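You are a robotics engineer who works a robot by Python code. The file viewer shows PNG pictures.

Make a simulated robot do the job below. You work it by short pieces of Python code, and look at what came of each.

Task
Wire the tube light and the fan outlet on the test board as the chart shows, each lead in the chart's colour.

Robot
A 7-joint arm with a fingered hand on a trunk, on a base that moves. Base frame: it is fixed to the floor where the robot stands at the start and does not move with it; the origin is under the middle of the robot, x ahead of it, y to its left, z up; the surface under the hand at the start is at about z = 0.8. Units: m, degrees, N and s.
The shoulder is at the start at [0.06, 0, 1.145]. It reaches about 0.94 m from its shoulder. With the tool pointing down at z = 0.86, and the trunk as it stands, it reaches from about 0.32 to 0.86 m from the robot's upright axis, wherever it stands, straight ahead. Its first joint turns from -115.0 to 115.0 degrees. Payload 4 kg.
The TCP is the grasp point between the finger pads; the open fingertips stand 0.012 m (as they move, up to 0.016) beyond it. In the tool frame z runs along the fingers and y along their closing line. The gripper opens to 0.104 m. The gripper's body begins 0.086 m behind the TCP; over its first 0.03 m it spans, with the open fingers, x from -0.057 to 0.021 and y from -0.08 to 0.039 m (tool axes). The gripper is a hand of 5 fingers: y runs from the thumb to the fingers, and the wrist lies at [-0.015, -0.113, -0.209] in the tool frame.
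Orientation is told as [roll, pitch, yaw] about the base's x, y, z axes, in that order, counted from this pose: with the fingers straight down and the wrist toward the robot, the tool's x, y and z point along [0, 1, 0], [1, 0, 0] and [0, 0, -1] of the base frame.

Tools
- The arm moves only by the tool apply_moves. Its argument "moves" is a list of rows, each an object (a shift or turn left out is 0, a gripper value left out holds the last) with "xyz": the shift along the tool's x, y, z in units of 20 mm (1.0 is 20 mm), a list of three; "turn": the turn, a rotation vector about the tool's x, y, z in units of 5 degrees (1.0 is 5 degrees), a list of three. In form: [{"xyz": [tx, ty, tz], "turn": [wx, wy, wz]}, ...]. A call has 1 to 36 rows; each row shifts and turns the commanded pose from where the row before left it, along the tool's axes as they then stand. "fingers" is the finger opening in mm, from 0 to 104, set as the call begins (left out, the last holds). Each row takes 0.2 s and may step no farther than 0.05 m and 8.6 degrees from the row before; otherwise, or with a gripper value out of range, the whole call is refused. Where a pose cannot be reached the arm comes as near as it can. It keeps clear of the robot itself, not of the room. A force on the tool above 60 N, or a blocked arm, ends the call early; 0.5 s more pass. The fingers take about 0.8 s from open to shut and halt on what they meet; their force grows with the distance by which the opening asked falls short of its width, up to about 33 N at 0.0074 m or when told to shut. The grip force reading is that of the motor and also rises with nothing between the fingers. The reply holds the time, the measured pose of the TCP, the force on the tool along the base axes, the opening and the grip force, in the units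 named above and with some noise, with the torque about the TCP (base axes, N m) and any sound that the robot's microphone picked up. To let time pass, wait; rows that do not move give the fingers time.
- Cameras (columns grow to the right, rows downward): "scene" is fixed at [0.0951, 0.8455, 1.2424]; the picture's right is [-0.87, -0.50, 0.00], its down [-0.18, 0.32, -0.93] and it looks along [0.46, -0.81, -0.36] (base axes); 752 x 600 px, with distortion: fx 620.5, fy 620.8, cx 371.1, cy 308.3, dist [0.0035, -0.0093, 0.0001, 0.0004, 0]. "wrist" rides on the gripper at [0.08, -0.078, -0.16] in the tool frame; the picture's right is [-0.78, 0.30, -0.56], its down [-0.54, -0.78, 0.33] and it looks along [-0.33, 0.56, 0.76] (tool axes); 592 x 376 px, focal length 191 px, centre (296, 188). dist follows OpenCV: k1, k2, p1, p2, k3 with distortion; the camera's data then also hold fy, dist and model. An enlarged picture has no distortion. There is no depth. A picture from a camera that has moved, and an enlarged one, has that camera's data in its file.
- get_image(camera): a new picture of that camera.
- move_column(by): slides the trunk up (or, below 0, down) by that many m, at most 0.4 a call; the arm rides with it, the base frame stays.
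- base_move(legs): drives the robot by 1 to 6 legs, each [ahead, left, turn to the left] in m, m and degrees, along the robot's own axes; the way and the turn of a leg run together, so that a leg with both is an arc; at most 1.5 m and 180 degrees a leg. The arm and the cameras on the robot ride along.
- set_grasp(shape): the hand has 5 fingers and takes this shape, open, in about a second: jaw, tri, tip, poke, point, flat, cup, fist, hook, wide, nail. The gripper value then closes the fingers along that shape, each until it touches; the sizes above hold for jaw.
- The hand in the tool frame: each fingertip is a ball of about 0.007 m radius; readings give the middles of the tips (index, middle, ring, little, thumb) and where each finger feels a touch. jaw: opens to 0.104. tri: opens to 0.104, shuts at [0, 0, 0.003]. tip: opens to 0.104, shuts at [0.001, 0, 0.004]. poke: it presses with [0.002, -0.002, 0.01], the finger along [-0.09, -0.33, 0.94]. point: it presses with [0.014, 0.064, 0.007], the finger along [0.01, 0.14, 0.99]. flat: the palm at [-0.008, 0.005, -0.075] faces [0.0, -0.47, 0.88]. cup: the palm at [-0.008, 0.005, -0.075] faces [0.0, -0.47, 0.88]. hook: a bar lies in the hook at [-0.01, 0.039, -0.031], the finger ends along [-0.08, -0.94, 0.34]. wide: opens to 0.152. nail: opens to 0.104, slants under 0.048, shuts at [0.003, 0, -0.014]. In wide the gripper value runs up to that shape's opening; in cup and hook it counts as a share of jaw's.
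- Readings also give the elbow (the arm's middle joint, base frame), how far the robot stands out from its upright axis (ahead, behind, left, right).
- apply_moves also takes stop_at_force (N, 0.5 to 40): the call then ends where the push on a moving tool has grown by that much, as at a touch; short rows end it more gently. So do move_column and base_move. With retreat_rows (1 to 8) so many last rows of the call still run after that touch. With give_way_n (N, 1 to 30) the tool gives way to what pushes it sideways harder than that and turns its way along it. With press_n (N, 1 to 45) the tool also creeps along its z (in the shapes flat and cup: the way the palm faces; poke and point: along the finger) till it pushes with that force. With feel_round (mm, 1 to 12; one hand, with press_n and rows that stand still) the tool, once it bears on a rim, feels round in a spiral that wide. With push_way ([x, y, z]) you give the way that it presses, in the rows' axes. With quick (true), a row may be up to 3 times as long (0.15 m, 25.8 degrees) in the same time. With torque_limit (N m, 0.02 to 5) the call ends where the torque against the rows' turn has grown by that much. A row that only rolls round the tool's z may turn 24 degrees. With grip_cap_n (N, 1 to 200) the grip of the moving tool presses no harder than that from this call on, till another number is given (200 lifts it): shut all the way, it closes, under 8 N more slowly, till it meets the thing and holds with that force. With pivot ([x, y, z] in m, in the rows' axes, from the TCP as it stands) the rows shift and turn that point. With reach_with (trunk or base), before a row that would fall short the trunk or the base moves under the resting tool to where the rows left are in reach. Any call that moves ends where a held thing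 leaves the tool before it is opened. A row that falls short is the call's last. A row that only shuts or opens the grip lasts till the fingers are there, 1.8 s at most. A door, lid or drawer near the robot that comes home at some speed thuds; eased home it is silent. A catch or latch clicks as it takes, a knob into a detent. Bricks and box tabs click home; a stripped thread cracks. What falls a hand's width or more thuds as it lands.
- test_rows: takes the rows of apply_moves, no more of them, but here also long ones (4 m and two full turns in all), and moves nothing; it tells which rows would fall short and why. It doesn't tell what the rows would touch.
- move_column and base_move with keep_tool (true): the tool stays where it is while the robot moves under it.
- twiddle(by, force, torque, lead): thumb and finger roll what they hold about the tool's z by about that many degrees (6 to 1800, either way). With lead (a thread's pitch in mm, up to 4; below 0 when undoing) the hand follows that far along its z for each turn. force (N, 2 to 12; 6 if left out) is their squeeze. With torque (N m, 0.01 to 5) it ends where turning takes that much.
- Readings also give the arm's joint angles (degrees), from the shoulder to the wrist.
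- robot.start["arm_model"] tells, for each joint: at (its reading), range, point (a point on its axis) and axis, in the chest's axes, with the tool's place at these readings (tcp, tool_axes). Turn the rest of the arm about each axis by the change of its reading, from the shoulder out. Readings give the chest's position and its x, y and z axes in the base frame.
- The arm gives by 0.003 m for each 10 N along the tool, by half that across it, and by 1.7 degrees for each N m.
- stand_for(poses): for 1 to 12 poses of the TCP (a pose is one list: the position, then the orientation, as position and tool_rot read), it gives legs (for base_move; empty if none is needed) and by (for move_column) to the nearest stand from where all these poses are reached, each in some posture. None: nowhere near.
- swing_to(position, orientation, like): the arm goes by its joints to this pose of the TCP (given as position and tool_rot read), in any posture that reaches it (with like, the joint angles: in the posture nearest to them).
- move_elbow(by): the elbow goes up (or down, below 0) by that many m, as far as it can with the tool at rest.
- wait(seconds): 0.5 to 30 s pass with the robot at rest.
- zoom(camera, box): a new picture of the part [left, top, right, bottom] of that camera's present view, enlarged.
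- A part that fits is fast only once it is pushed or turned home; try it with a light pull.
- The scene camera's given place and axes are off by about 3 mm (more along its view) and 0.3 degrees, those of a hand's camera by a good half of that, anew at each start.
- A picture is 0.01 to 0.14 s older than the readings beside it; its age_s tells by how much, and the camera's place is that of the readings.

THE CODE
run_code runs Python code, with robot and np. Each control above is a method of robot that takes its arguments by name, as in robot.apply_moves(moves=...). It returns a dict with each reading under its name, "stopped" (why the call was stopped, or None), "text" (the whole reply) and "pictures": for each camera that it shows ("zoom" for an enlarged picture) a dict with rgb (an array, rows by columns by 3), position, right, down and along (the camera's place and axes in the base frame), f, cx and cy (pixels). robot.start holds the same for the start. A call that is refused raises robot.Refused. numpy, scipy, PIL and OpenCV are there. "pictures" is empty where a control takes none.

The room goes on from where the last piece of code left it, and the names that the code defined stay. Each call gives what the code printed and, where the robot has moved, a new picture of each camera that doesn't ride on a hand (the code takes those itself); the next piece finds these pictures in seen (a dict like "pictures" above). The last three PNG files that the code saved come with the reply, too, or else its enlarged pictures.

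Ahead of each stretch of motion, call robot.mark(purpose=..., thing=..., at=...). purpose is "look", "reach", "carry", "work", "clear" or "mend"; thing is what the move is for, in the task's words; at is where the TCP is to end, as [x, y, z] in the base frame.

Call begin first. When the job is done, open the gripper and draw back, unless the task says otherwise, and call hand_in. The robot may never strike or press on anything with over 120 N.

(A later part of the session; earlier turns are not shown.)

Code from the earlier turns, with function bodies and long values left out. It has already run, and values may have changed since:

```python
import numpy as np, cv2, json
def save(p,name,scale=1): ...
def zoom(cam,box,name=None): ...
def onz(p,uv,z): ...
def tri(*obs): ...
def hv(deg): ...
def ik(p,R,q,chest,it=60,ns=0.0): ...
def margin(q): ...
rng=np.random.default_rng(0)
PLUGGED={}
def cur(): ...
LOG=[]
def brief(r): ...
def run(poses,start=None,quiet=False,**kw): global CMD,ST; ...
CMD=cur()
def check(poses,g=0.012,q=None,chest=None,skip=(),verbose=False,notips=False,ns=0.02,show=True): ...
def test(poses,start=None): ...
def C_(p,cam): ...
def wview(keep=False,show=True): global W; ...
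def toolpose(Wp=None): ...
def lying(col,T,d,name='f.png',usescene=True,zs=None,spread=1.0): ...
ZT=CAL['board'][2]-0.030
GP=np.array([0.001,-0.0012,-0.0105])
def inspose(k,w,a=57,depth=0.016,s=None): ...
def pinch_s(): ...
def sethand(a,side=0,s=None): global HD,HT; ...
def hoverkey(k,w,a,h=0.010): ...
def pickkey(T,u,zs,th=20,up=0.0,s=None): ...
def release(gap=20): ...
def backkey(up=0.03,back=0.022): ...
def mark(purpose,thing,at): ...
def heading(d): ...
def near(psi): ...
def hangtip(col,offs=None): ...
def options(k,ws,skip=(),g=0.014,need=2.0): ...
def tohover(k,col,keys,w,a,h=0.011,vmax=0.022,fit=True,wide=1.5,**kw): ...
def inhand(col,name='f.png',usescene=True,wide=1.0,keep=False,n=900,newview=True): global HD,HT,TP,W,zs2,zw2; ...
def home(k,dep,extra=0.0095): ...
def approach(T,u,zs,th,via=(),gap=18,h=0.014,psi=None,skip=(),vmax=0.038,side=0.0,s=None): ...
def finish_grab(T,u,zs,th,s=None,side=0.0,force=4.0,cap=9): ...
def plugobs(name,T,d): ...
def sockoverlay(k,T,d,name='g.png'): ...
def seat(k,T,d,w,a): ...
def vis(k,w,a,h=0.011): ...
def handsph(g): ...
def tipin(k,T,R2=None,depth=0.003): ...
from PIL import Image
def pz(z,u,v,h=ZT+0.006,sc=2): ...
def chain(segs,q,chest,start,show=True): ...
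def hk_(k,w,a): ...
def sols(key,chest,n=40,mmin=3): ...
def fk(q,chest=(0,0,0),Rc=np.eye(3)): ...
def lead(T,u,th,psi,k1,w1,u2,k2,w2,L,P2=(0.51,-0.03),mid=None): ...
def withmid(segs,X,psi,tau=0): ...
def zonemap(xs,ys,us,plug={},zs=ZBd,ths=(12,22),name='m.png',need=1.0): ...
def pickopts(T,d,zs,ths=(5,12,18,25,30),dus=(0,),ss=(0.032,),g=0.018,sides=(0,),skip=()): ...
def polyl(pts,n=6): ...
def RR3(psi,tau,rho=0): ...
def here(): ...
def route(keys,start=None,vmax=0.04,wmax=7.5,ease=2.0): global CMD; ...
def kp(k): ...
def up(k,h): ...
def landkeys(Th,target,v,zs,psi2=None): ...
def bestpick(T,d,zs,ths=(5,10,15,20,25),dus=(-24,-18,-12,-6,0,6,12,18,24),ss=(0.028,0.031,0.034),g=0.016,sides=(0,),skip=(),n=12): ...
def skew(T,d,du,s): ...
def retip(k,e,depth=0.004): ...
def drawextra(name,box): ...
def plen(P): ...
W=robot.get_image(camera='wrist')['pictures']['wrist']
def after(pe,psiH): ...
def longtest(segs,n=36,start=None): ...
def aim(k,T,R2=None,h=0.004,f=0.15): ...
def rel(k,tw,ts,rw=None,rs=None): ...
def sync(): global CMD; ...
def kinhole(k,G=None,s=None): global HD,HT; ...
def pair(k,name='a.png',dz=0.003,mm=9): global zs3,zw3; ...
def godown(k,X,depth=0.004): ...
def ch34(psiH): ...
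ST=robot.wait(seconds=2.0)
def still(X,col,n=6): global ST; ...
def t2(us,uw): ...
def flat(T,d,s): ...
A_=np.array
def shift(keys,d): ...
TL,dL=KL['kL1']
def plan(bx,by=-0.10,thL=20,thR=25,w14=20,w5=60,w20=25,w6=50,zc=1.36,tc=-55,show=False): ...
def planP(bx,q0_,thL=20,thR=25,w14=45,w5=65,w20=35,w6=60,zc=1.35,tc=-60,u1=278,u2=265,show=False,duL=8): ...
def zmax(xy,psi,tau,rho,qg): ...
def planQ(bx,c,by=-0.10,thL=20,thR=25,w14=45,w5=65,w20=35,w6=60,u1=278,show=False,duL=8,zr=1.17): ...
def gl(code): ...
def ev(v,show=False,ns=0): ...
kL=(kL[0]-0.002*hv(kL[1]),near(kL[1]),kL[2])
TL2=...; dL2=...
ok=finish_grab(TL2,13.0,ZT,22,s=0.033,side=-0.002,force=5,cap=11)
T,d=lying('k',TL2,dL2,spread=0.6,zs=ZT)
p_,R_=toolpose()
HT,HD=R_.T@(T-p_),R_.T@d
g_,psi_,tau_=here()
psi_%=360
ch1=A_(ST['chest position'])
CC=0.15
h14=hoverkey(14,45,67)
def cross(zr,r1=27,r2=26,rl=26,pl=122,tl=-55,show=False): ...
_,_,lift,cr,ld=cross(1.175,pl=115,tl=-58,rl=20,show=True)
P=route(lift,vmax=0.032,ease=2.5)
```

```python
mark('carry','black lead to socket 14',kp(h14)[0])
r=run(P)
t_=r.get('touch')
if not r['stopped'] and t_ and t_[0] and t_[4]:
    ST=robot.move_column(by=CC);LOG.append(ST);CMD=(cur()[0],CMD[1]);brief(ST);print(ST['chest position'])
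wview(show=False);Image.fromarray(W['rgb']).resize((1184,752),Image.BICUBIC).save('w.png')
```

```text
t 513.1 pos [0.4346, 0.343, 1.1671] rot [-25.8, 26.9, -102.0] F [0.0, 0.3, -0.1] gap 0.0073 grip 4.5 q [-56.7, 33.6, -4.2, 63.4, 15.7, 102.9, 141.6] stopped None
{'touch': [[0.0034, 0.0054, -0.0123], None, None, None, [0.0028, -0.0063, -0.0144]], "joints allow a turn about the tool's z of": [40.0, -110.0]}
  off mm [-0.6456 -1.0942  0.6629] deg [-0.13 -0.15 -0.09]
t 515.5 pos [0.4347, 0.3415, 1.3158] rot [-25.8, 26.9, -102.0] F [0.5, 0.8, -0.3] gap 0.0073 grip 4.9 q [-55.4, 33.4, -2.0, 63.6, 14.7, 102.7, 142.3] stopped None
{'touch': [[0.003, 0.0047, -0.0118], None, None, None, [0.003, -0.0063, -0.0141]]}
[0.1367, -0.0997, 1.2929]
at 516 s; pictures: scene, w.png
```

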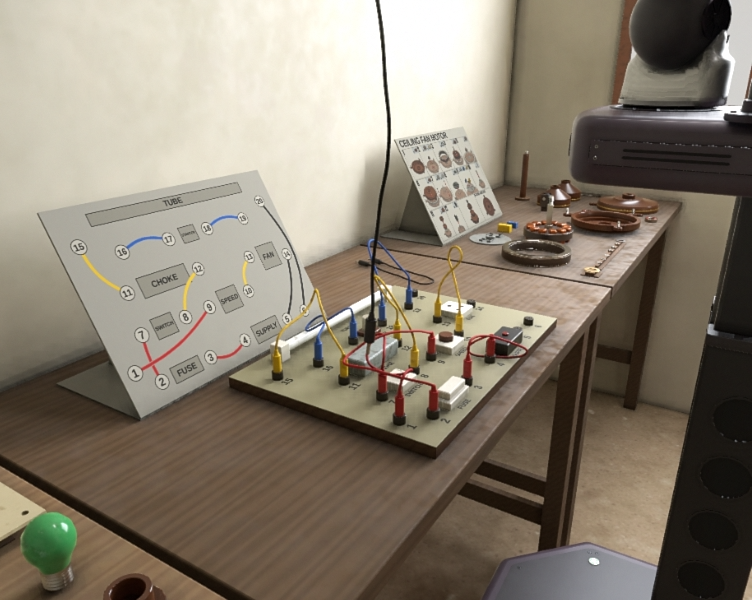

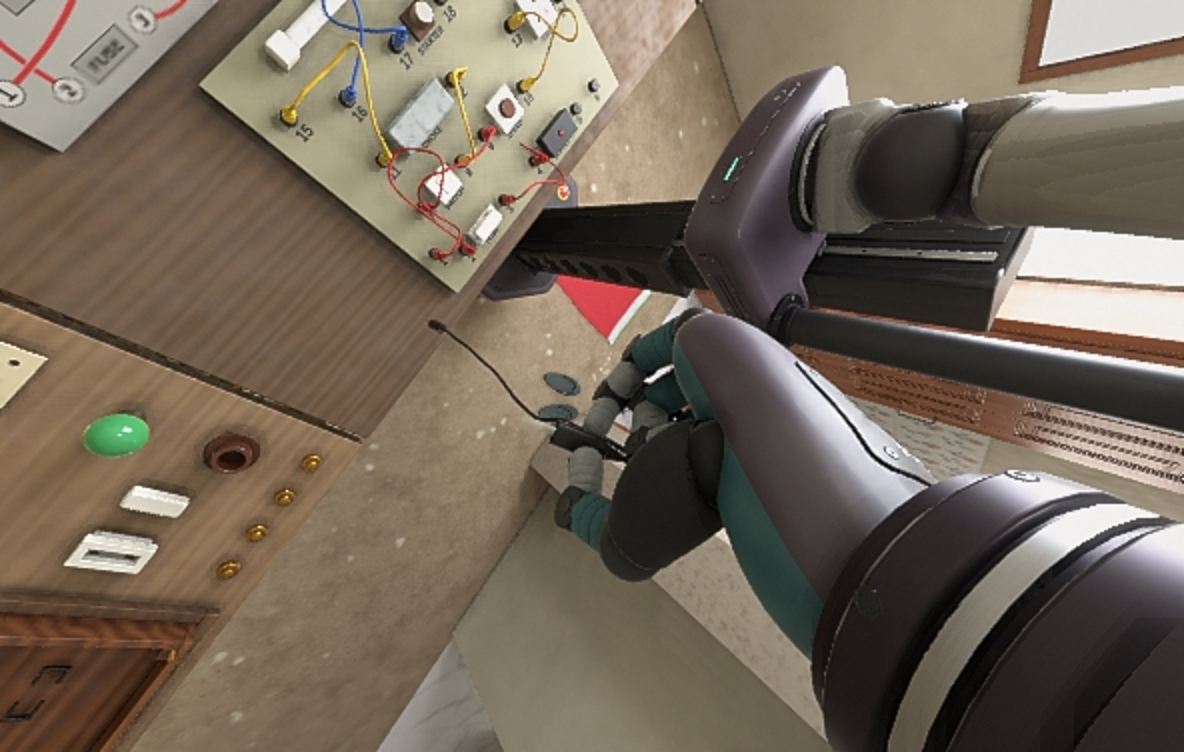

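```python
Sn=robot.get_image(camera='scene')['pictures']['scene']
X,e=tri((C_(Sn,'scene'),A_([371,330.])),(C_(W,'wrist'),A_([436,326.])/2));print(X,e,'from pinch',X-here()[0])
zz_=zoom('scene',[330,290,410,370]);save(zz_,'z1.png')
g_,psi_,tau_=here();ch2=A_(ST['chest position']);qs=A_(ST['joint angles']);zc=g_[2]
def evc(v,show=False):
    cr=[(A_([0.425,0.12,zc]),v[0],v[1],v[2]),(A_([0.42,-0.14,zc]),v[3],v[4],v[5]),(A_([0.475,-0.36,zc-0.045]),v[6],v[7],v[8]),(A_([0.52,-0.495,1.225]),v[9],v[10],v[11])]
    P=route(cr,vmax=0.045,wmax=8,ease=1);q=qs;mm=999;me=0
    for p_,R_ in P:
        q,e=ik(p_,R_,q,ch2,ns=0);mm=min(mm,margin(q));me=max(me,e)
        if show: print(p_.round(3),np.round(q))
    pen=sum(max(0,abs(v[i])-30) for i in(2,5,8))+max(0,v[11]-24)+sum(max(0,-65-v[i])+max(0,v[i]+25) for i in(1,4,7,10))+0.15*abs(v[9]-122)
    return -min(mm,10)+me*2000+pen+0.2*len(P),cr,q,mm
mu=A_([215,-42,26,165,-50,26,130,-55,24,115,-58,22.]);sg=A_([8,8,4.]*4);bst=None
for it in range(7):
    C=[mu+sg*rng.normal(size=12) for _ in range(24)]+([bst[1]] if bst else [mu]);R_=sorted([(evc(v)[0],i) for i,v in enumerate(C)]);el=A_([C[i] for _,i in R_[:5]])
    bst=(R_[0][0],C[R_[0][1]]);mu=el.mean(0);sg=0.6*sg+0.4*el.std(0)
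o=evc(bst[1],True);print(bst[1].round(),o[3])
```

```text
[0.4044 0.3259 0.9805] [0.0022 0.0022] from pinch [-0.0351 -0.0115 -0.3439]
[0.431 0.308 1.316] [-52.  30.  -2.  71.  19. 102. 141.]
[0.427 0.263 1.317] [-46.  24.  -3.  80.  23. 101. 138.]
[0.424 0.218 1.318] [-41.  19.  -5.  89.  27. 100. 135.]
[0.422 0.174 1.318] [-36.  14.  -8.  97.  29. 100. 132.]
[0.421 0.129 1.318] [-32.   9. -11. 105.  30.  99. 130.]
[0.421 0.085 1.318] [-28.   4. -15. 110.  30.  99. 130.]
[0.421 0.043 1.319] [-23.   0. -19. 114.  29.  99. 129.]
[0.421 0.002 1.319] [-19.  -3. -24. 117.  27.  99. 128.]
[ 0.421 -0.039  1.319] [-14.  -5. -29. 119.  26. 100. 127.]
[ 0.422 -0.081  1.319] [ -9.  -5. -34. 119.  24. 100. 126.]
[ 0.423 -0.122  1.319] [ -5.  -5. -39. 118.  24. 101. 124.]
[ 0.426 -0.161  1.317] [ -0.  -2. -44. 116.  24. 101. 123.]
[ 0.432 -0.196  1.313] [  3.   1. -48. 115.  26. 101. 122.]
[ 0.442 -0.23   1.307] [  6.   5. -51. 113.  29. 100. 123.]
[ 0.453 -0.265  1.298] [  9.  10. -53. 110.  33.  98. 124.]
[ 0.465 -0.303  1.288] [ 12.  16. -54. 107.  38.  97. 125.]
[ 0.479 -0.344  1.276] [ 16.  22. -55. 103.  43.  97. 127.]
[ 0.491 -0.385  1.264] [ 21.  29. -54.  97.  47.  98. 128.]
[ 0.504 -0.425  1.248] [ 25.  36. -53.  91.  51.  99. 131.]
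[ 0.517 -0.465  1.231] [ 29.  42. -52.  83.  54.  99. 135.]
[ 0.527 -0.494  1.217] [ 32.  47. -51.  77.  56. 100. 138.]
[219. -49.  26. 169. -51.  27. 126. -44.  26. 118. -35.  24.] 12.551965741412552
at 517 s; pictures: z1.png
```

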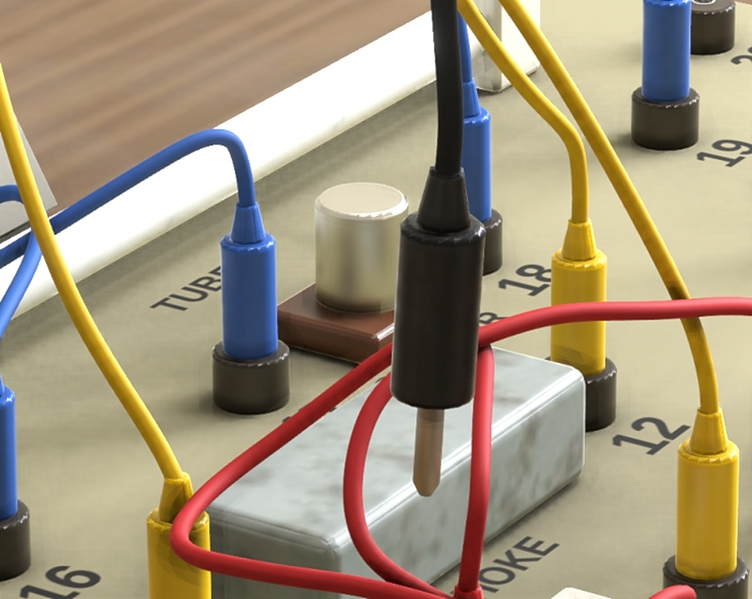

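```python
v=bst[1]
cr=[(A_([0.415,0.12,zc]),v[0],v[1],v[2]),(A_([0.405,-0.14,zc]),v[3],v[4],v[5]),(A_([0.475,-0.36,zc-0.045]),v[6],v[7],v[8]),(A_([0.535,-0.49,1.215]),120,-38,23)]
P=route(cr,vmax=0.04,wmax=7.5,ease=6.0);check(P,ns=0)
if test(P):
    r=run(P)
    wview(show=False);Image.fromarray(W['rgb']).resize((1184,752),Image.BICUBIC).save('w.png')
```

```text
rows 29 ik err 0.0001 margin 10 q end [ 33.  50. -50.  75.  57. 102. 136.] clear (333.9, 'wall', 'cam', 4) arm 0.347
every row is in reach
t 524.2 pos [0.5422, -0.4878, 1.207] rot [-37.9, 23.1, 119.8] F [-0.2, -0.5, -0.2] gap 0.006 grip 5.2 q [32.6, 49.3, -49.3, 75.4, 57.0, 101.3, 135.7] stopped None
{'touch': [[0.0032, 0.0053, -0.0117], None, None, None, [0.0033, -0.0063, -0.013]], "joints allow a turn about the tool's z of": [50.0, -120.0]}
  off mm [-0.0247  0.2086 -0.4815] deg [-0.13  0.03 -0.24]
at 525 s; pictures: scene, w.png
```

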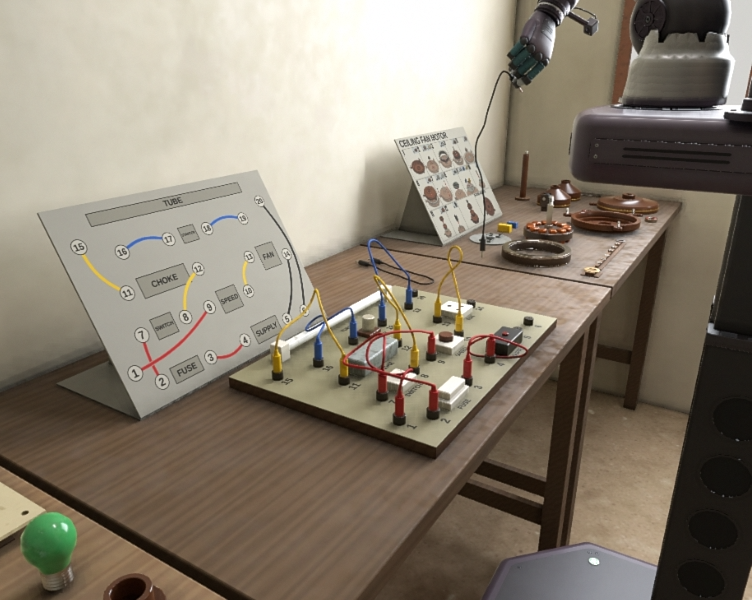

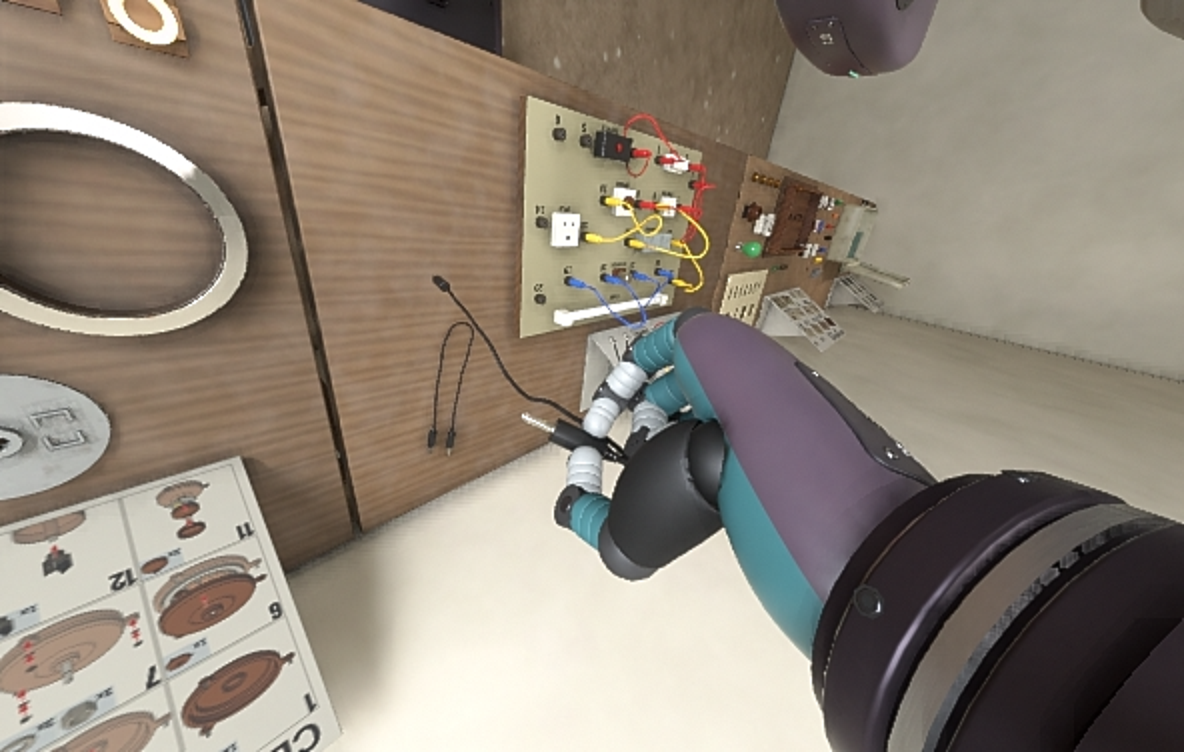

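```python
Sn=seen['scene']
X,e=tri((C_(Sn,'scene'),A_([483,244.])),(C_(W,'wrist'),A_([441,283.])/2));print(X,e,'from pinch',X-here()[0])
Th=hangtip('k',X)
T,d=inhand('k',usescene=False,wide=1.5)
```

```text
[ 0.5417 -0.3919  0.8843] [0.0001 0.0001] from pinch [ 0.0067  0.0981 -0.3307]
hang guess [ 0.5557 -0.4379  0.8743] 15.4
scores [np.float64(32.4), np.float64(27.2)]
hanging tip [ 0.5561 -0.4375  0.8464] [-0.021   0.0029 -0.9998] from pinch [ 0.0211  0.0525 -0.3686]
rings [5, 6, 14, 20] corr [-0.1   0.81  0.2  -1.64 -0.04 -0.35] max res 0.3
scores [np.float64(18.2), np.float64(18.6), np.float64(18.6), np.float64(19.0), np.float64(21.8)]
a 69.5 side 3.1 s 35.4 axis off pinch [ 0.6  0.6 -1.7]
at 528 s; pictures: h.png, f.png
```

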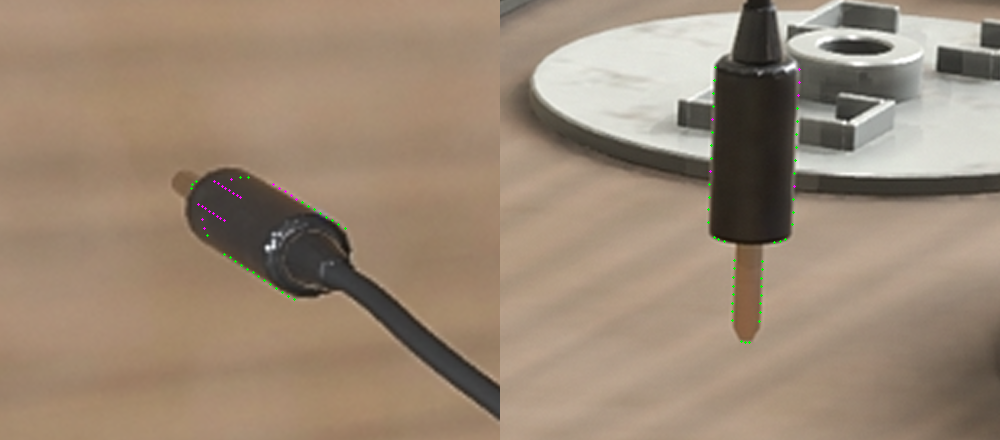

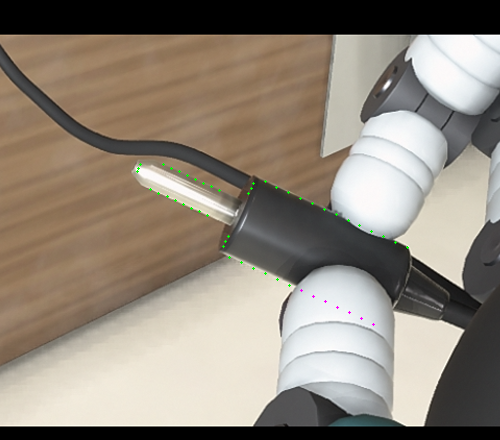

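```python
options(14,[35,45,55])
lk=landkeys(Th,(0.570,-0.462),103,ZT)
lk=[(lk[0][0],120,-38,23),(lk[1][0],120,-39,22),(lk[2][0],121,-42,18),(A_([0.515,-0.36,1.01]),127,-52,7)]
for k_ in lk: print(k_)
hk=hoverkey(14,45,66,0.011);P=route(lk+[(hk[0]+[0,0,0.028],hk[1],hk[2]+5),hk],vmax=0.02,ease=2.5);check(P,ns=0);test(P)
```

```text
14 w 35 final a 69 (4.4, 'table', 'cam') tip-in a 74 (5.8, 'table', 'cam')
14 w 45 final a 69 (4.4, 'table', 'cam') tip-in a 74 (5.8, 'table', 'cam')
14 w 55 final a 69 (4.4, 'table', 'cam') tip-in a 74 (5.8, 'table', 'cam')
(array([ 0.5496, -0.5174,  1.1748]), 120, -38, 23)
(array([ 0.5446, -0.496 ,  1.1488]), 120, -39, 22)
(array([ 0.5372, -0.4638,  1.0988]), 121, -42, 18)
(array([ 0.515, -0.36 ,  1.01 ]), 127, -52, 7)
rows 29 ik err 0.0001 margin 14 q end [ 31.  89. -20.  89.  66.  90.  98.] clear (37.1, 's14', 'itip', 28) arm 0.117
every row is in reach
at 528 s; pictures: scene
```

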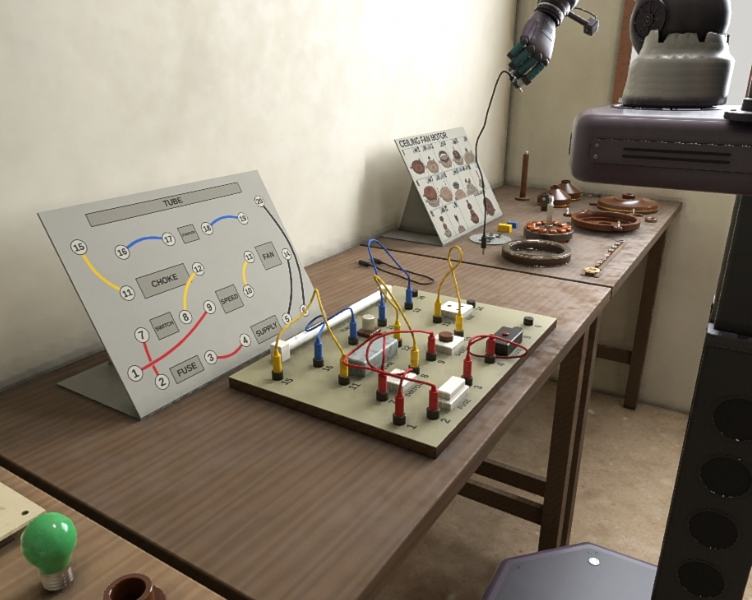

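```python
T,d=tohover(14,'k',lk,45,67,h=0.011,vmax=0.02)
pair(14,dz=0.005)
z=zoom('scene',[370,220,570,370]);save(z,'z1.png')
```

```text
rows 29 ik err 0.0001 margin 14 q end [ 31.  89. -20.  89.  66.  91.  98.] clear (37.1, 's14', 'itip', 28) arm 0.114
every row is in reach
t 534.9 pos [0.4956, -0.1825, 0.8733] rot [-66.9, -0.2, 135.0] F [1.0, -0.1, 0.3] gap 0.0059 grip 5.0 q [31.6, 89.6, -19.8, 88.0, 65.3, 90.8, 98.0] stopped None
{'touch': [[0.0023, 0.0057, -0.0103], None, None, None, [0.003, -0.0052, -0.0127]], "joints allow a turn about the tool's z of": [90.0, -240.0]}
  off mm [-1.2062  0.8707  0.1078] deg [0.07 0.21 0.  ]
rings [5, 6] corr [-0.2   1.94  0.56 -0.55 -0.15 -0.06] max res 0.5
scores [np.float64(29.2), np.float64(29.2), np.float64(29.7), np.float64(29.1), np.float64(29.2)]
a 76.2 side -3.0 s 33.6 axis off pinch [0.1 3.  0.3]
tip-socket [ 0.0054 -0.9893 12.6664] [-0.0787 -0.149  -0.9857]
ring expected at [154. 263.] [982. 509.]
at 539 s; pictures: scene, f.png, a.png, z1.png
```

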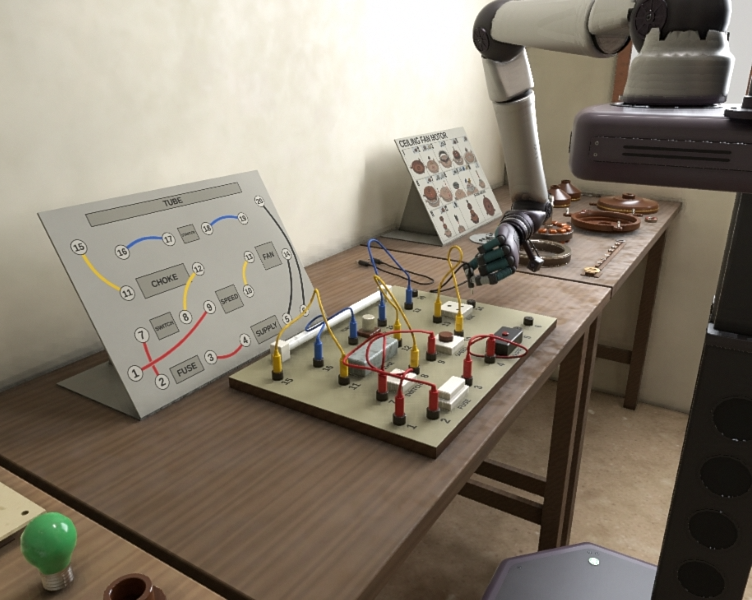

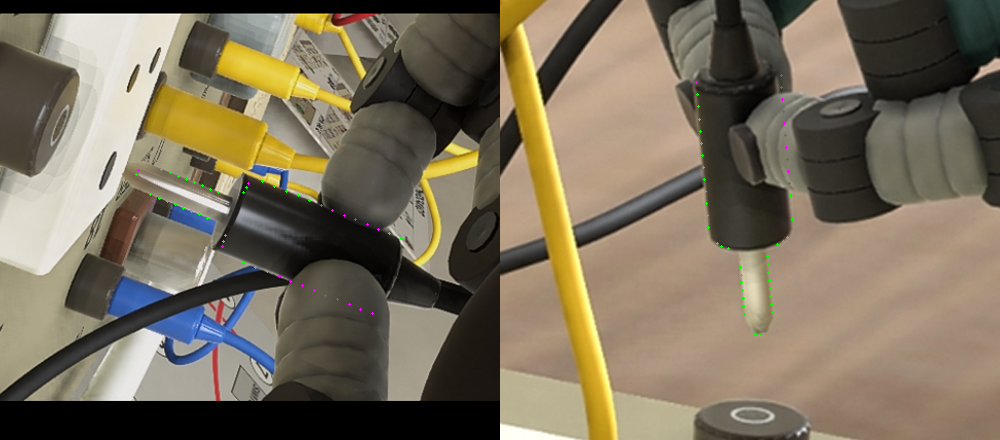

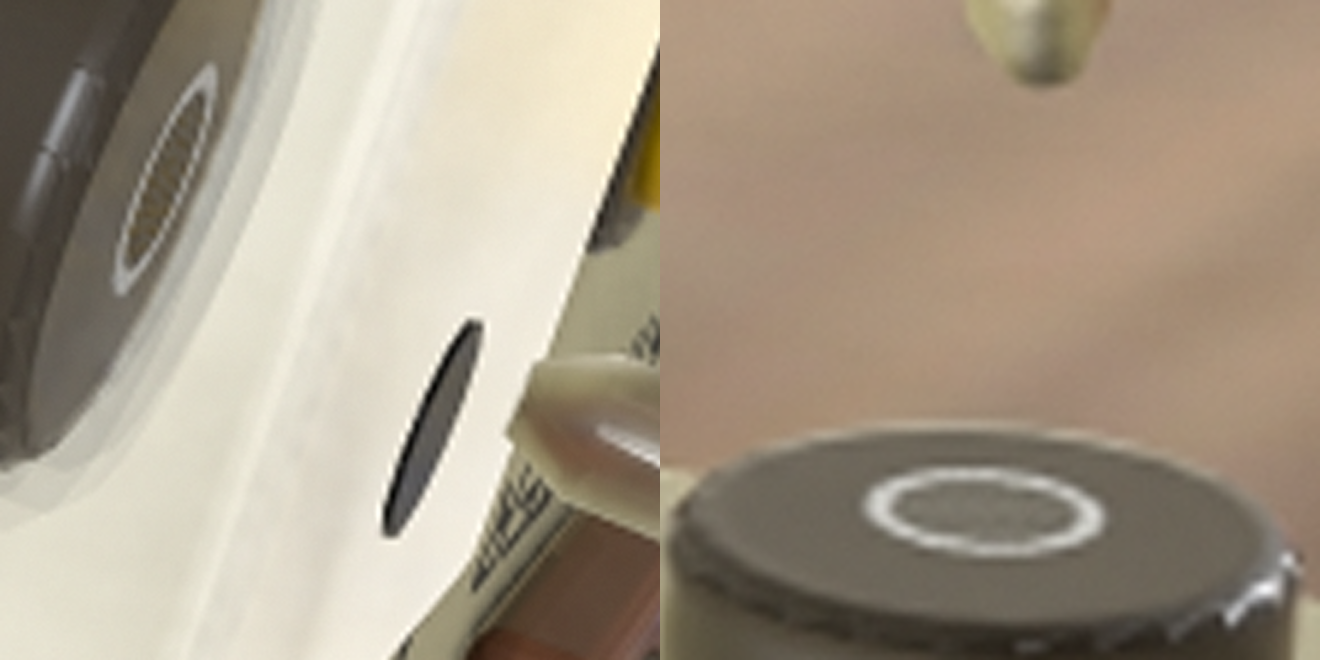

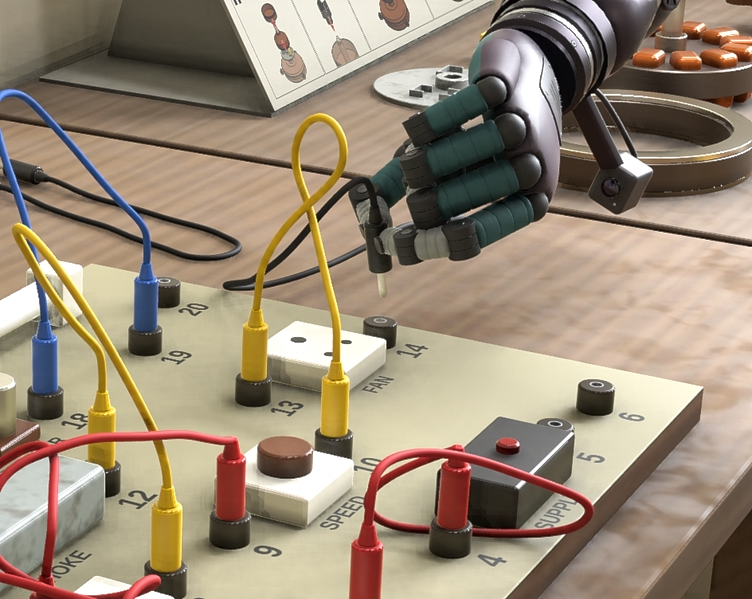

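```python
X=rel(14,(518,398),(1046,78),(167,180),(985,511))
p_,R_=cur();print('tip in hand (by readings)',R_.T@(X-p_),'HT',HT,'G',HT-pinch_s()*HD-GP)
print('tool by cam - readings',(toolpose()[0]-p_)*1000)
```

```text
tip-socket [ 0.5313 -4.0369 11.0151] miss [0.0417 0.0417]
tip in hand (by readings) [ 0.0356 -0.0035 -0.0018] HT [ 0.0337  0.0001 -0.0022] G [0.0001 0.003  0.0003]
tool by cam - readings [ 1.6619  0.308  -0.2627]
at 539 s; pictures: none, as the robot has not moved
```

```python
HT=R_.T@(X-p_);G=GP+A_([0.0002,0.0004,0]);HD=(HT-G)/np.linalg.norm(HT-G);s=pinch_s();G=HT-s*HD;print(s,HD)
mark('work','black plug into socket 14',inspose(14,45,66,s=s)[0])
r=godown(14,X,0.0035)
wview(show=False);pair(14)
```

```text
0.03576173893646604 [ 0.967  -0.0745  0.2438]
t 540.2 pos [0.4966, -0.1792, 0.86] rot [-67.0, -0.1, 135.0] F [0.3, -1.3, 1.3] gap 0.0063 grip 5.6 q [31.8, 91.7, -19.0, 86.3, 65.8, 89.9, 98.0] stopped None
{'touch': [[0.0014, 0.0035, -0.0105], None, None, None, [0.0031, -0.0066, -0.0119]], "joints allow a turn about the tool's z of": [80.0, -210.0]}
  off mm [0.3251 0.1338 1.323 ] deg [0.07 0.07 0.  ]
ring expected at [226. 291.] [987. 440.]
at 540 s; pictures: scene, a.png
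```

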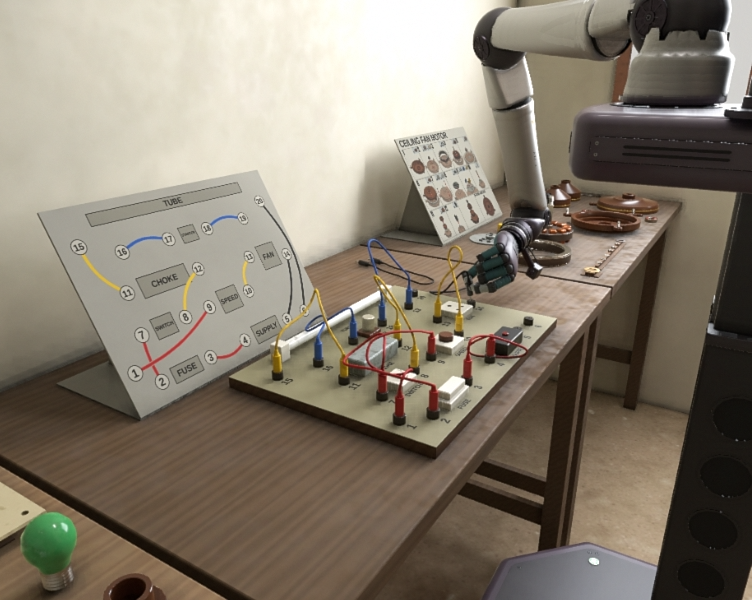

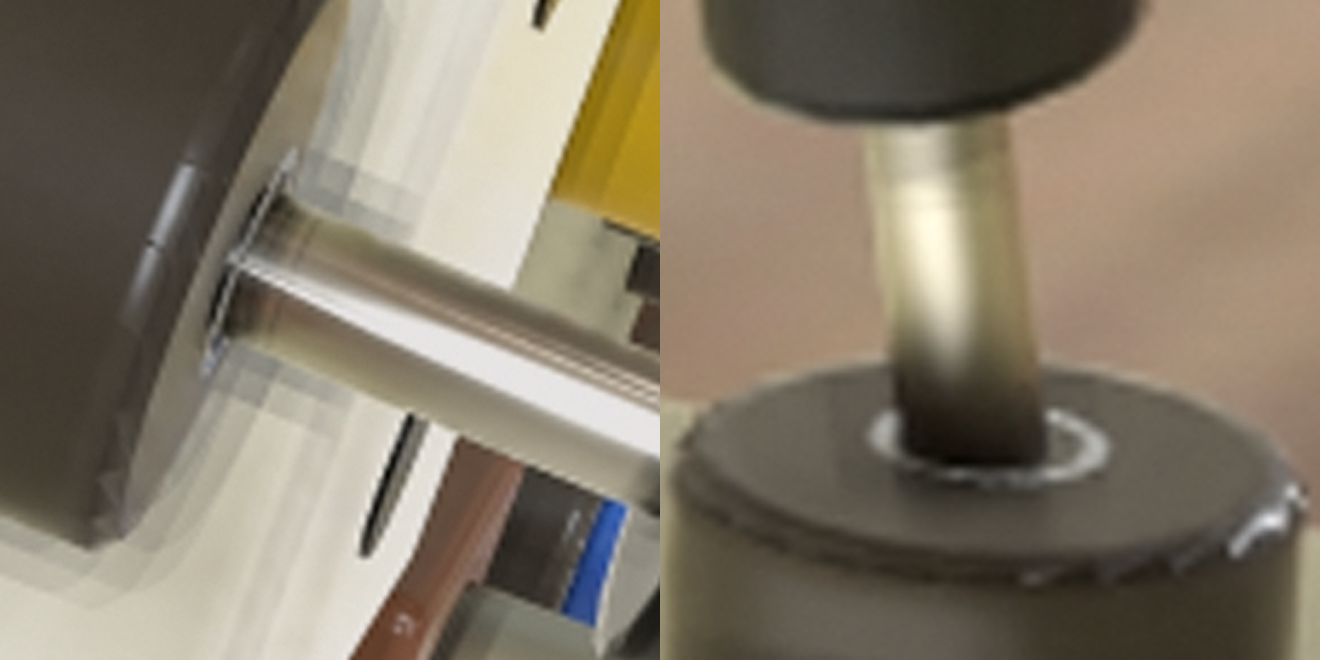

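```python
sync();T,d=kinhole(14,G,s)
ok=seat(14,T,d,45,66)
if ok: PLUGGED[14]=1
wview(show=False)
z=zoom('scene',[400,230,540,340]);save(z,'z1.png')
Image.fromarray(W['rgb']).resize((1184,752),Image.BICUBIC).save('w.png')
```

```text
depth 2.2 lean [-0.109 -0.149] a 77.5 side -1.7
t 543.4 pos [0.4934, -0.1838, 0.8439] rot [-66.3, 0.0, 135.0] F [1.8, -0.5, 15.9] gap 0.0061 grip 28.2 q [31.9, 94.0, -19.8, 83.8, 66.4, 90.0, 98.2] stopped None
{'touch': [[0.0028, 0.0049, -0.0092], None, None, None, [0.0016, -0.0061, -0.0096]], "joints allow a turn about the tool's z of": [60.0, -200.0], 'heard': 'snap'}
SNAP clear [(13.4, 'fan', 'idip')]
at 544 s; pictures: scene, z1.png, w.png
```

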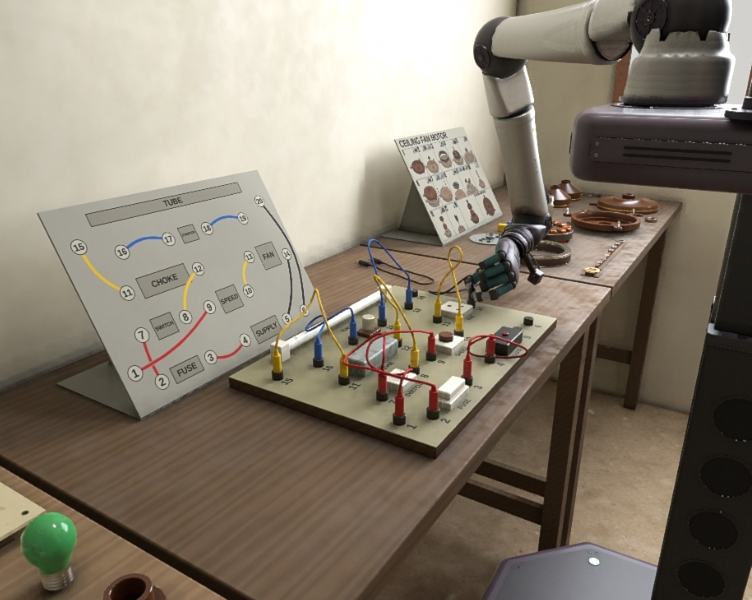

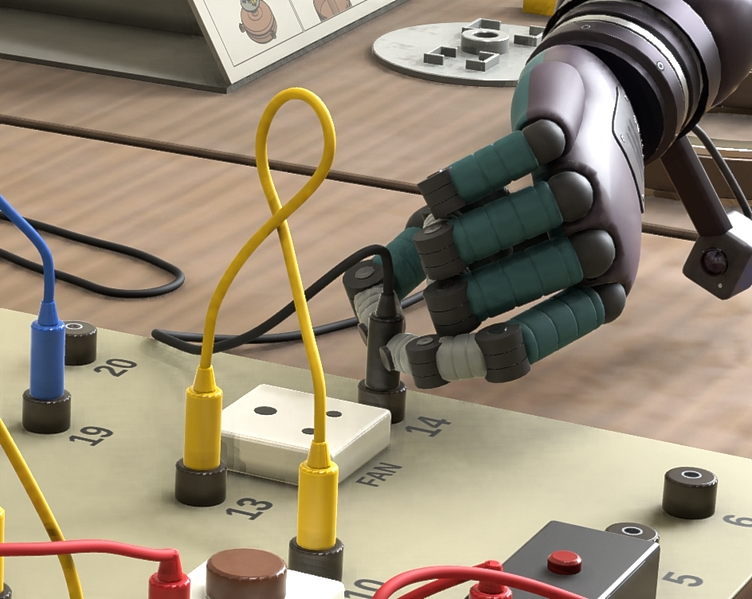

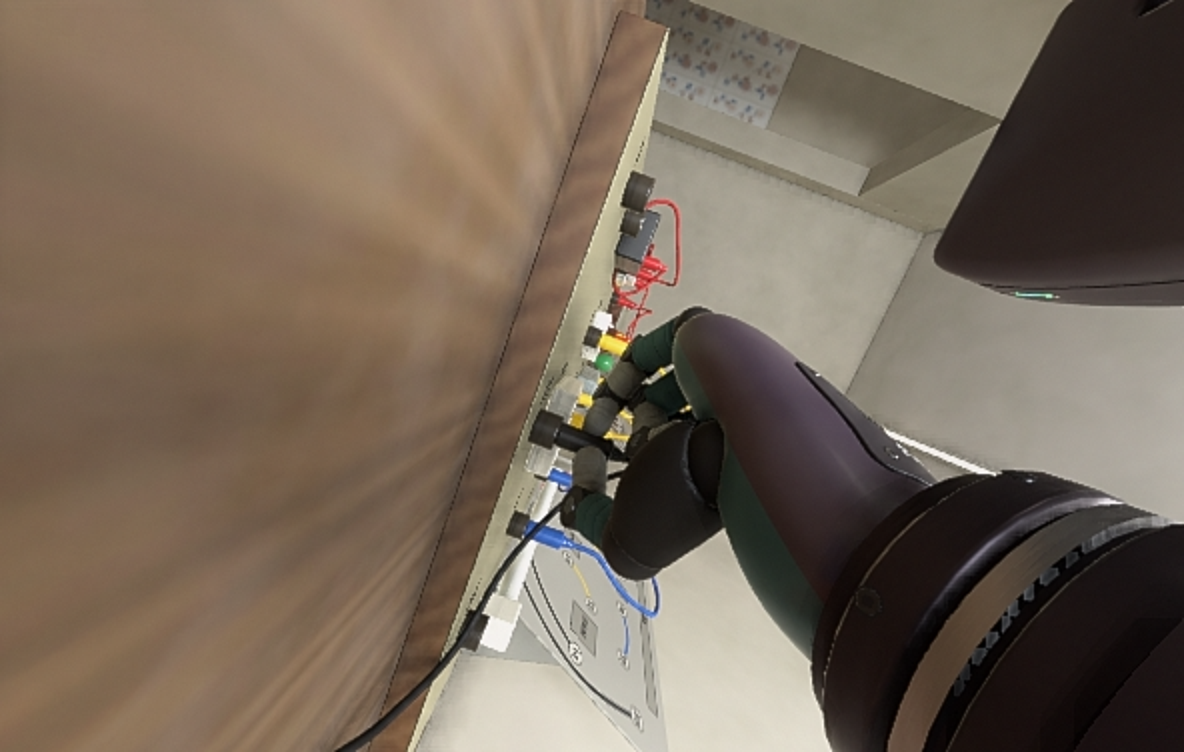

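```python
cz=C_(z,'scene')
for u_ in((158,334),(230,340),(300,333),(350,324),(375,319)): print(u_,onz(cz,u_,0.802).round(3),onz(cz,u_,0.82).round(3))
fe=(A_([0.565,-0.40,0.804]),178,15)
bk=backkey(0.012,0.032)
keys=[bk,(A_([0.465,-0.245,0.90]),140,-52),(A_([0.525,-0.345,0.91]),165,-10),up(fe,0.065)]
P=route(keys,vmax=0.032);check(P,0.018,ns=0);test(P)
```

```text
(158, 334) [ 0.609 -0.271  0.802] [ 0.588 -0.225  0.82 ]
(230, 340) [ 0.582 -0.278  0.802] [ 0.562 -0.232  0.82 ]
(300, 333) [ 0.561 -0.299  0.802] [ 0.542 -0.252  0.82 ]
(350, 324) [ 0.548 -0.318  0.802] [ 0.53  -0.271  0.82 ]
(375, 319) [ 0.542 -0.329  0.802] [ 0.524 -0.281  0.82 ]
rows 16 ik err 0.0001 margin 23 q end [ -3.  96. -55.  66.  39.  70. 145.] clear (3.3, 'P14', 'ttip', 0) arm 0.086
every row is in reach
at 546 s; pictures: scene
```

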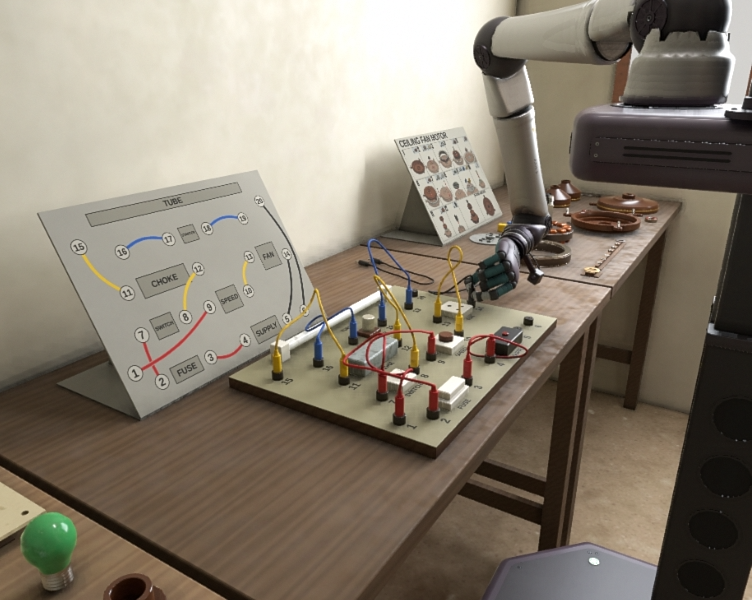

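```python
fe=(A_([0.535,-0.405,0.804]),172,15)
keys=[bk,(A_([0.462,-0.245,0.90]),140,-52),(A_([0.505,-0.345,0.91]),160,-10),up(fe,0.065)]
mark('clear','black plug in socket 14',kp(bk)[0]);release(18)
mark('reach','free black plug',kp(fe)[0])
P=route(keys,vmax=0.032);check(P,0.018,ns=0)
if test(P): r=run(P,fingers=17)
wview(show=False)
z=zoom('scene',[400,220,560,340]);save(z,'z1.png')
Image.fromarray(W['rgb']).resize((1184,752),Image.BICUBIC).save('w.png')
```

```text
rows 15 ik err 0.0002 margin 23 q end [ -2.  96. -55.  70.  41.  70. 146.] clear (3.4, 'P14', 'ttip', 0) arm 0.089
every row is in reach
t 551.4 pos [0.5356, -0.4045, 0.8578] rot [15.0, -0.1, 171.8] F [0.3, -0.1, -0.2] gap 0.0174 grip 0.1 q [-2.1, 95.4, -54.4, 69.9, 41.0, 70.4, 146.0] stopped None
{"joints allow a turn about the tool's z of": [50.0, -200.0]}
  off mm [ 2.0321  2.0676 -0.799 ] deg [ 0.01  0.1  -0.2 ]
at 551 s; pictures: scene, z1.png, w.png
```

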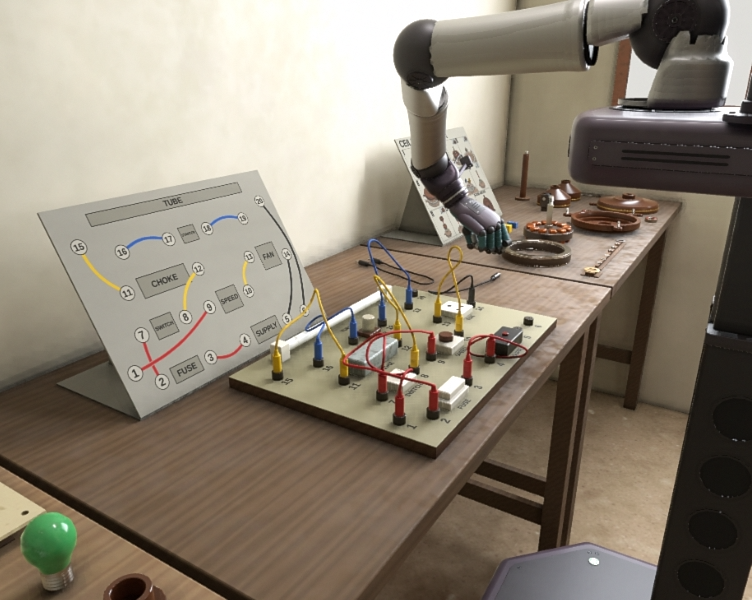

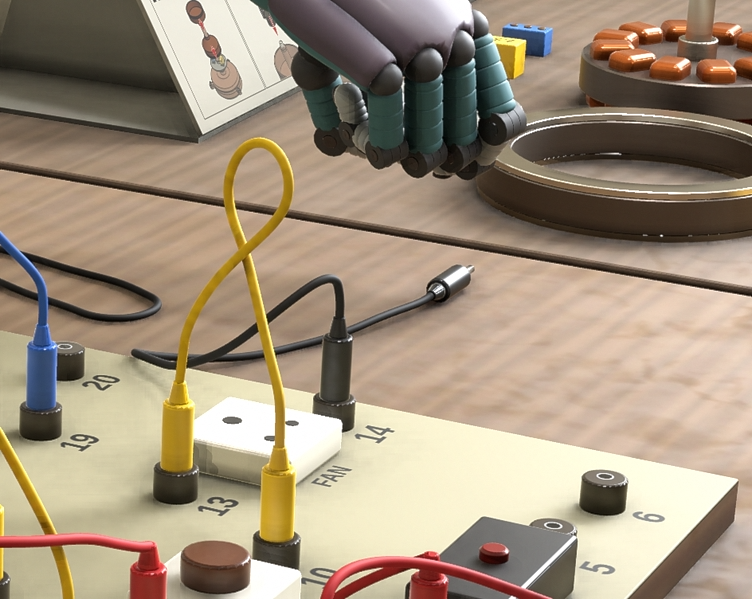

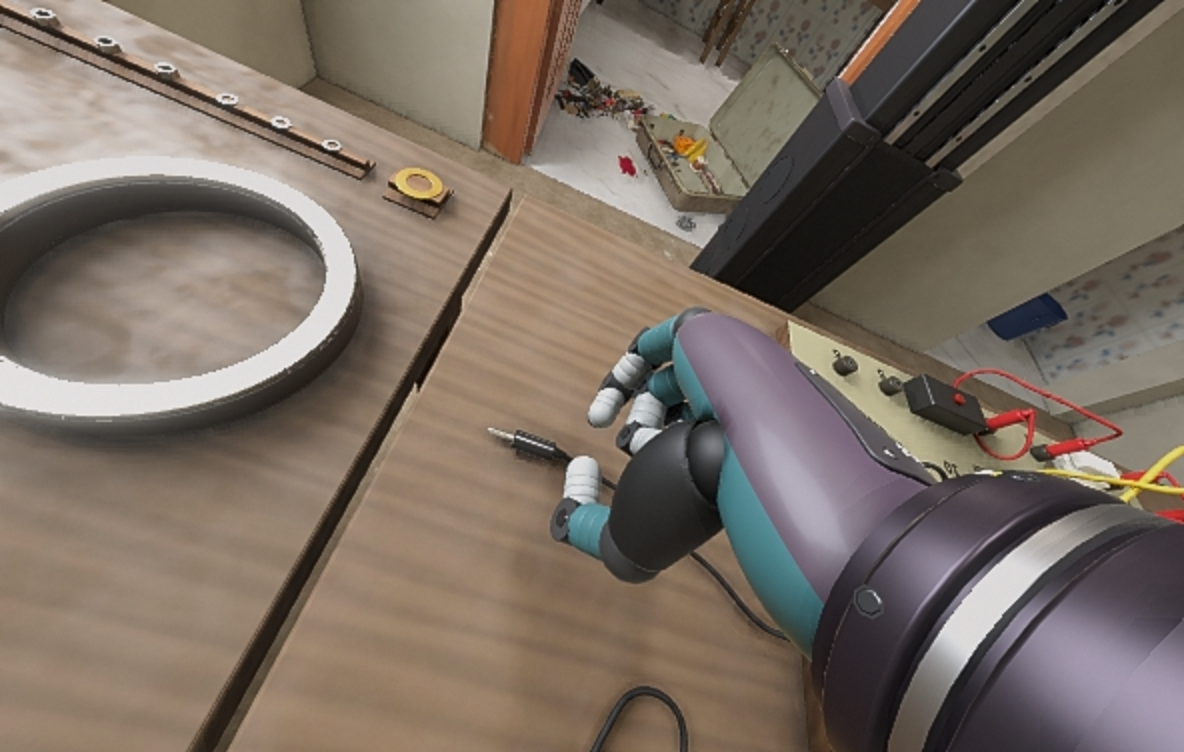

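```python
cw=C_(W,'wrist');Ta=onz(cw,A_([488,430.])/2,ZT+0.006);Tb=onz(cw,A_([553,452.])/2,ZT+0.006);print(Ta,Tb)
Tf,df=lying('k',Ta,Ta-Tb,zs=ZT,spread=0.7)
kk=pickkey(Tf,heading(df),ZT,20,s=0.033);kk=(kk[0],near(kk[1]),kk[2]);print(kk)
P=route([up(kk,0.035),up(kk,0.016)],vmax=0.025);check(P,0.017,ns=0);test(P)
```

```text
[ 0.5179 -0.4496  0.8062] [ 0.5198 -0.4079  0.8062]
scores [np.float64(36.5), np.float64(37.0), np.float64(37.5), np.float64(36.3), np.float64(38.6)]
tip [ 0.5176 -0.4493  0.8067] u 267.2 slope 1.4 at30 [ 0.5191 -0.4194  0.8059]
(array([ 0.52  , -0.4159,  0.8038]), np.float64(177.16858784159274), 20)
rows 4 ik err 0.0001 margin 24 q end [ -4. 102. -54.  69.  41.  62. 148.] clear (14.4, 'table', 'ttip', 3) arm 0.140
every row is in reach
at 551 s; pictures: scene, f.png
```

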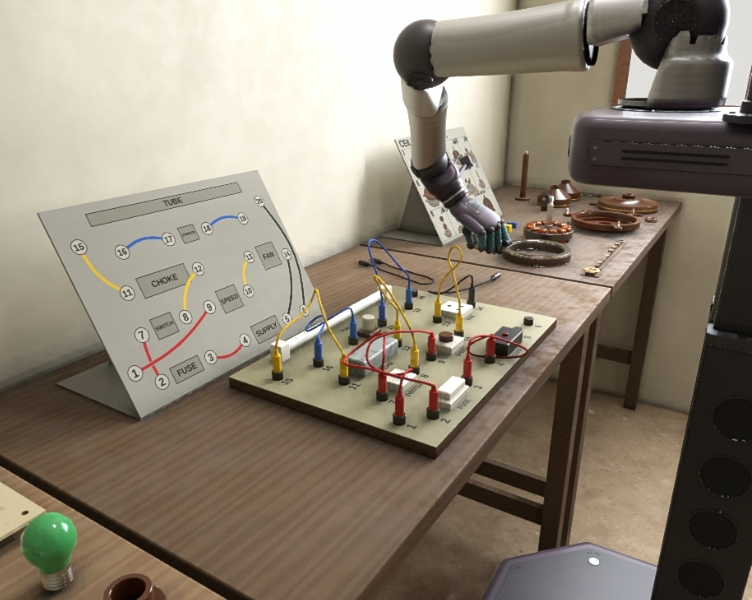

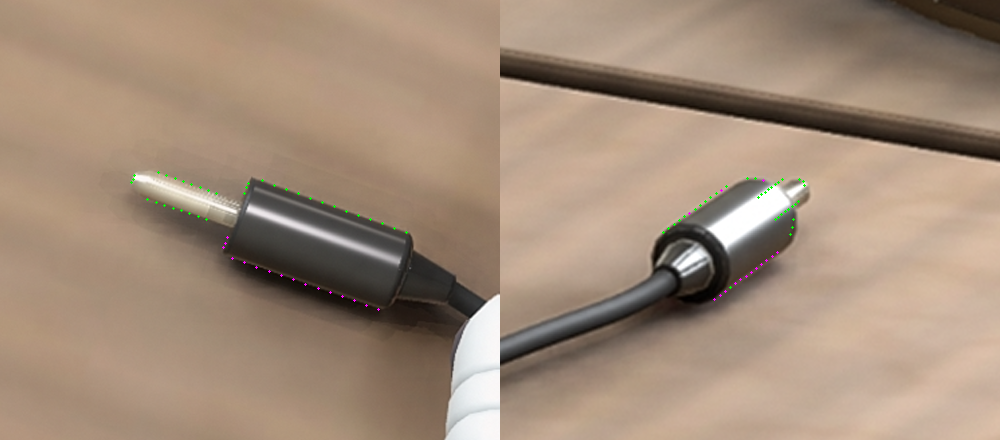

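```python
r=run(P);wview(show=False);Tf2,df2=lying('k',Tf,df,zs=ZT,spread=0.5)
off=toolpose()[0]-CMD[0];print('off',off*1000)
if np.linalg.norm(Tf2-Tf)<0.003:
    ok=finish_grab(Tf2-np.r_[np.clip(off[:2],-.002,.002)*0.7,0],heading(df2),ZT,20,s=0.033,force=4,cap=11);print(ok)
    wview(show=False);T,d=lying('k',Tf2,df2,spread=0.6,zs=ZT)
    p_,R_=toolpose();HT,HD=R_.T@(T-p_),R_.T@d
    print('a %.1f side %.1f s %.1f'%(np.degrees(np.arctan2(HD[0],HD[2])),np.degrees(np.arcsin(HD[1])),pinch_s()*1000),'axis off pinch',((HT-pinch_s()*HD-GP)*1000).round(1))
    options(5,[50,55,60,70,80,90])
```

```text
t 552.8 pos [0.5177, -0.4166, 0.8093] rot [19.8, 0.0, 176.9] F [0.1, -0.6, -0.6] gap 0.0174 grip 0.1 q [-3.8, 102.2, -53.6, 69.1, 41.1, 62.1, 148.1] stopped None
{"joints allow a turn about the tool's z of": [60.0, -90.0]}
  off mm [-0.957   1.8912 -0.3081] deg [ 0.2  -0.01 -0.27]
scores [np.float64(25.7), np.float64(25.7), np.float64(25.7), np.float64(25.7), np.float64(25.7)]
tip [ 0.5172 -0.4504  0.8064] u 266.1 slope 0.1 at30 [ 0.5192 -0.4204  0.8064]
off [ 0.0405  2.6095 -1.6833]
pads over surface 7.1 mm touch stop [None, None, None, None, [-0.0016, -0.0188, -0.008]]
gap 0.0072 grip 7.8 F [-0.5, -0.2, 2.3] touch [[0.0025, 0.0064, -0.0116], None, None, None, [0.0022, -0.0071, -0.0137]]
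True
scores [np.float64(13.6), np.float64(20.7), np.float64(20.7), np.float64(20.7), np.float64(20.8)]
tip [ 0.5181 -0.4509  0.807 ] u 266.8 slope 0.7 at30 [ 0.5198 -0.421   0.8067]
a 70.3 side -0.7 s 33.6 axis off pinch [ 1.4 -0.  -3.8]
5 w 50 final a 69 (2.7, 'table', 'cam') tip-in a 74 (4.3, 'table', 'cam')
5 w 55 final a 69 (2.7, 'table', 'cam') tip-in a 74 (4.3, 'table', 'cam')
5 w 60 final a 69 (2.7, 'table', 'cam') tip-in a 74 (4.3, 'table', 'cam')
5 w 70 final a 69 (2.7, 'table', 'cam') tip-in a 74 (4.3, 'table', 'cam')
5 w 80 final a 69 (2.7, 'table', 'cam') tip-in a 74 (4.3, 'table', 'cam')
5 w 90 final a 69 (2.7, 'table', 'cam') tip-in a 74 (4.3, 'table', 'cam')
at 556 s; pictures: scene, f.png
```

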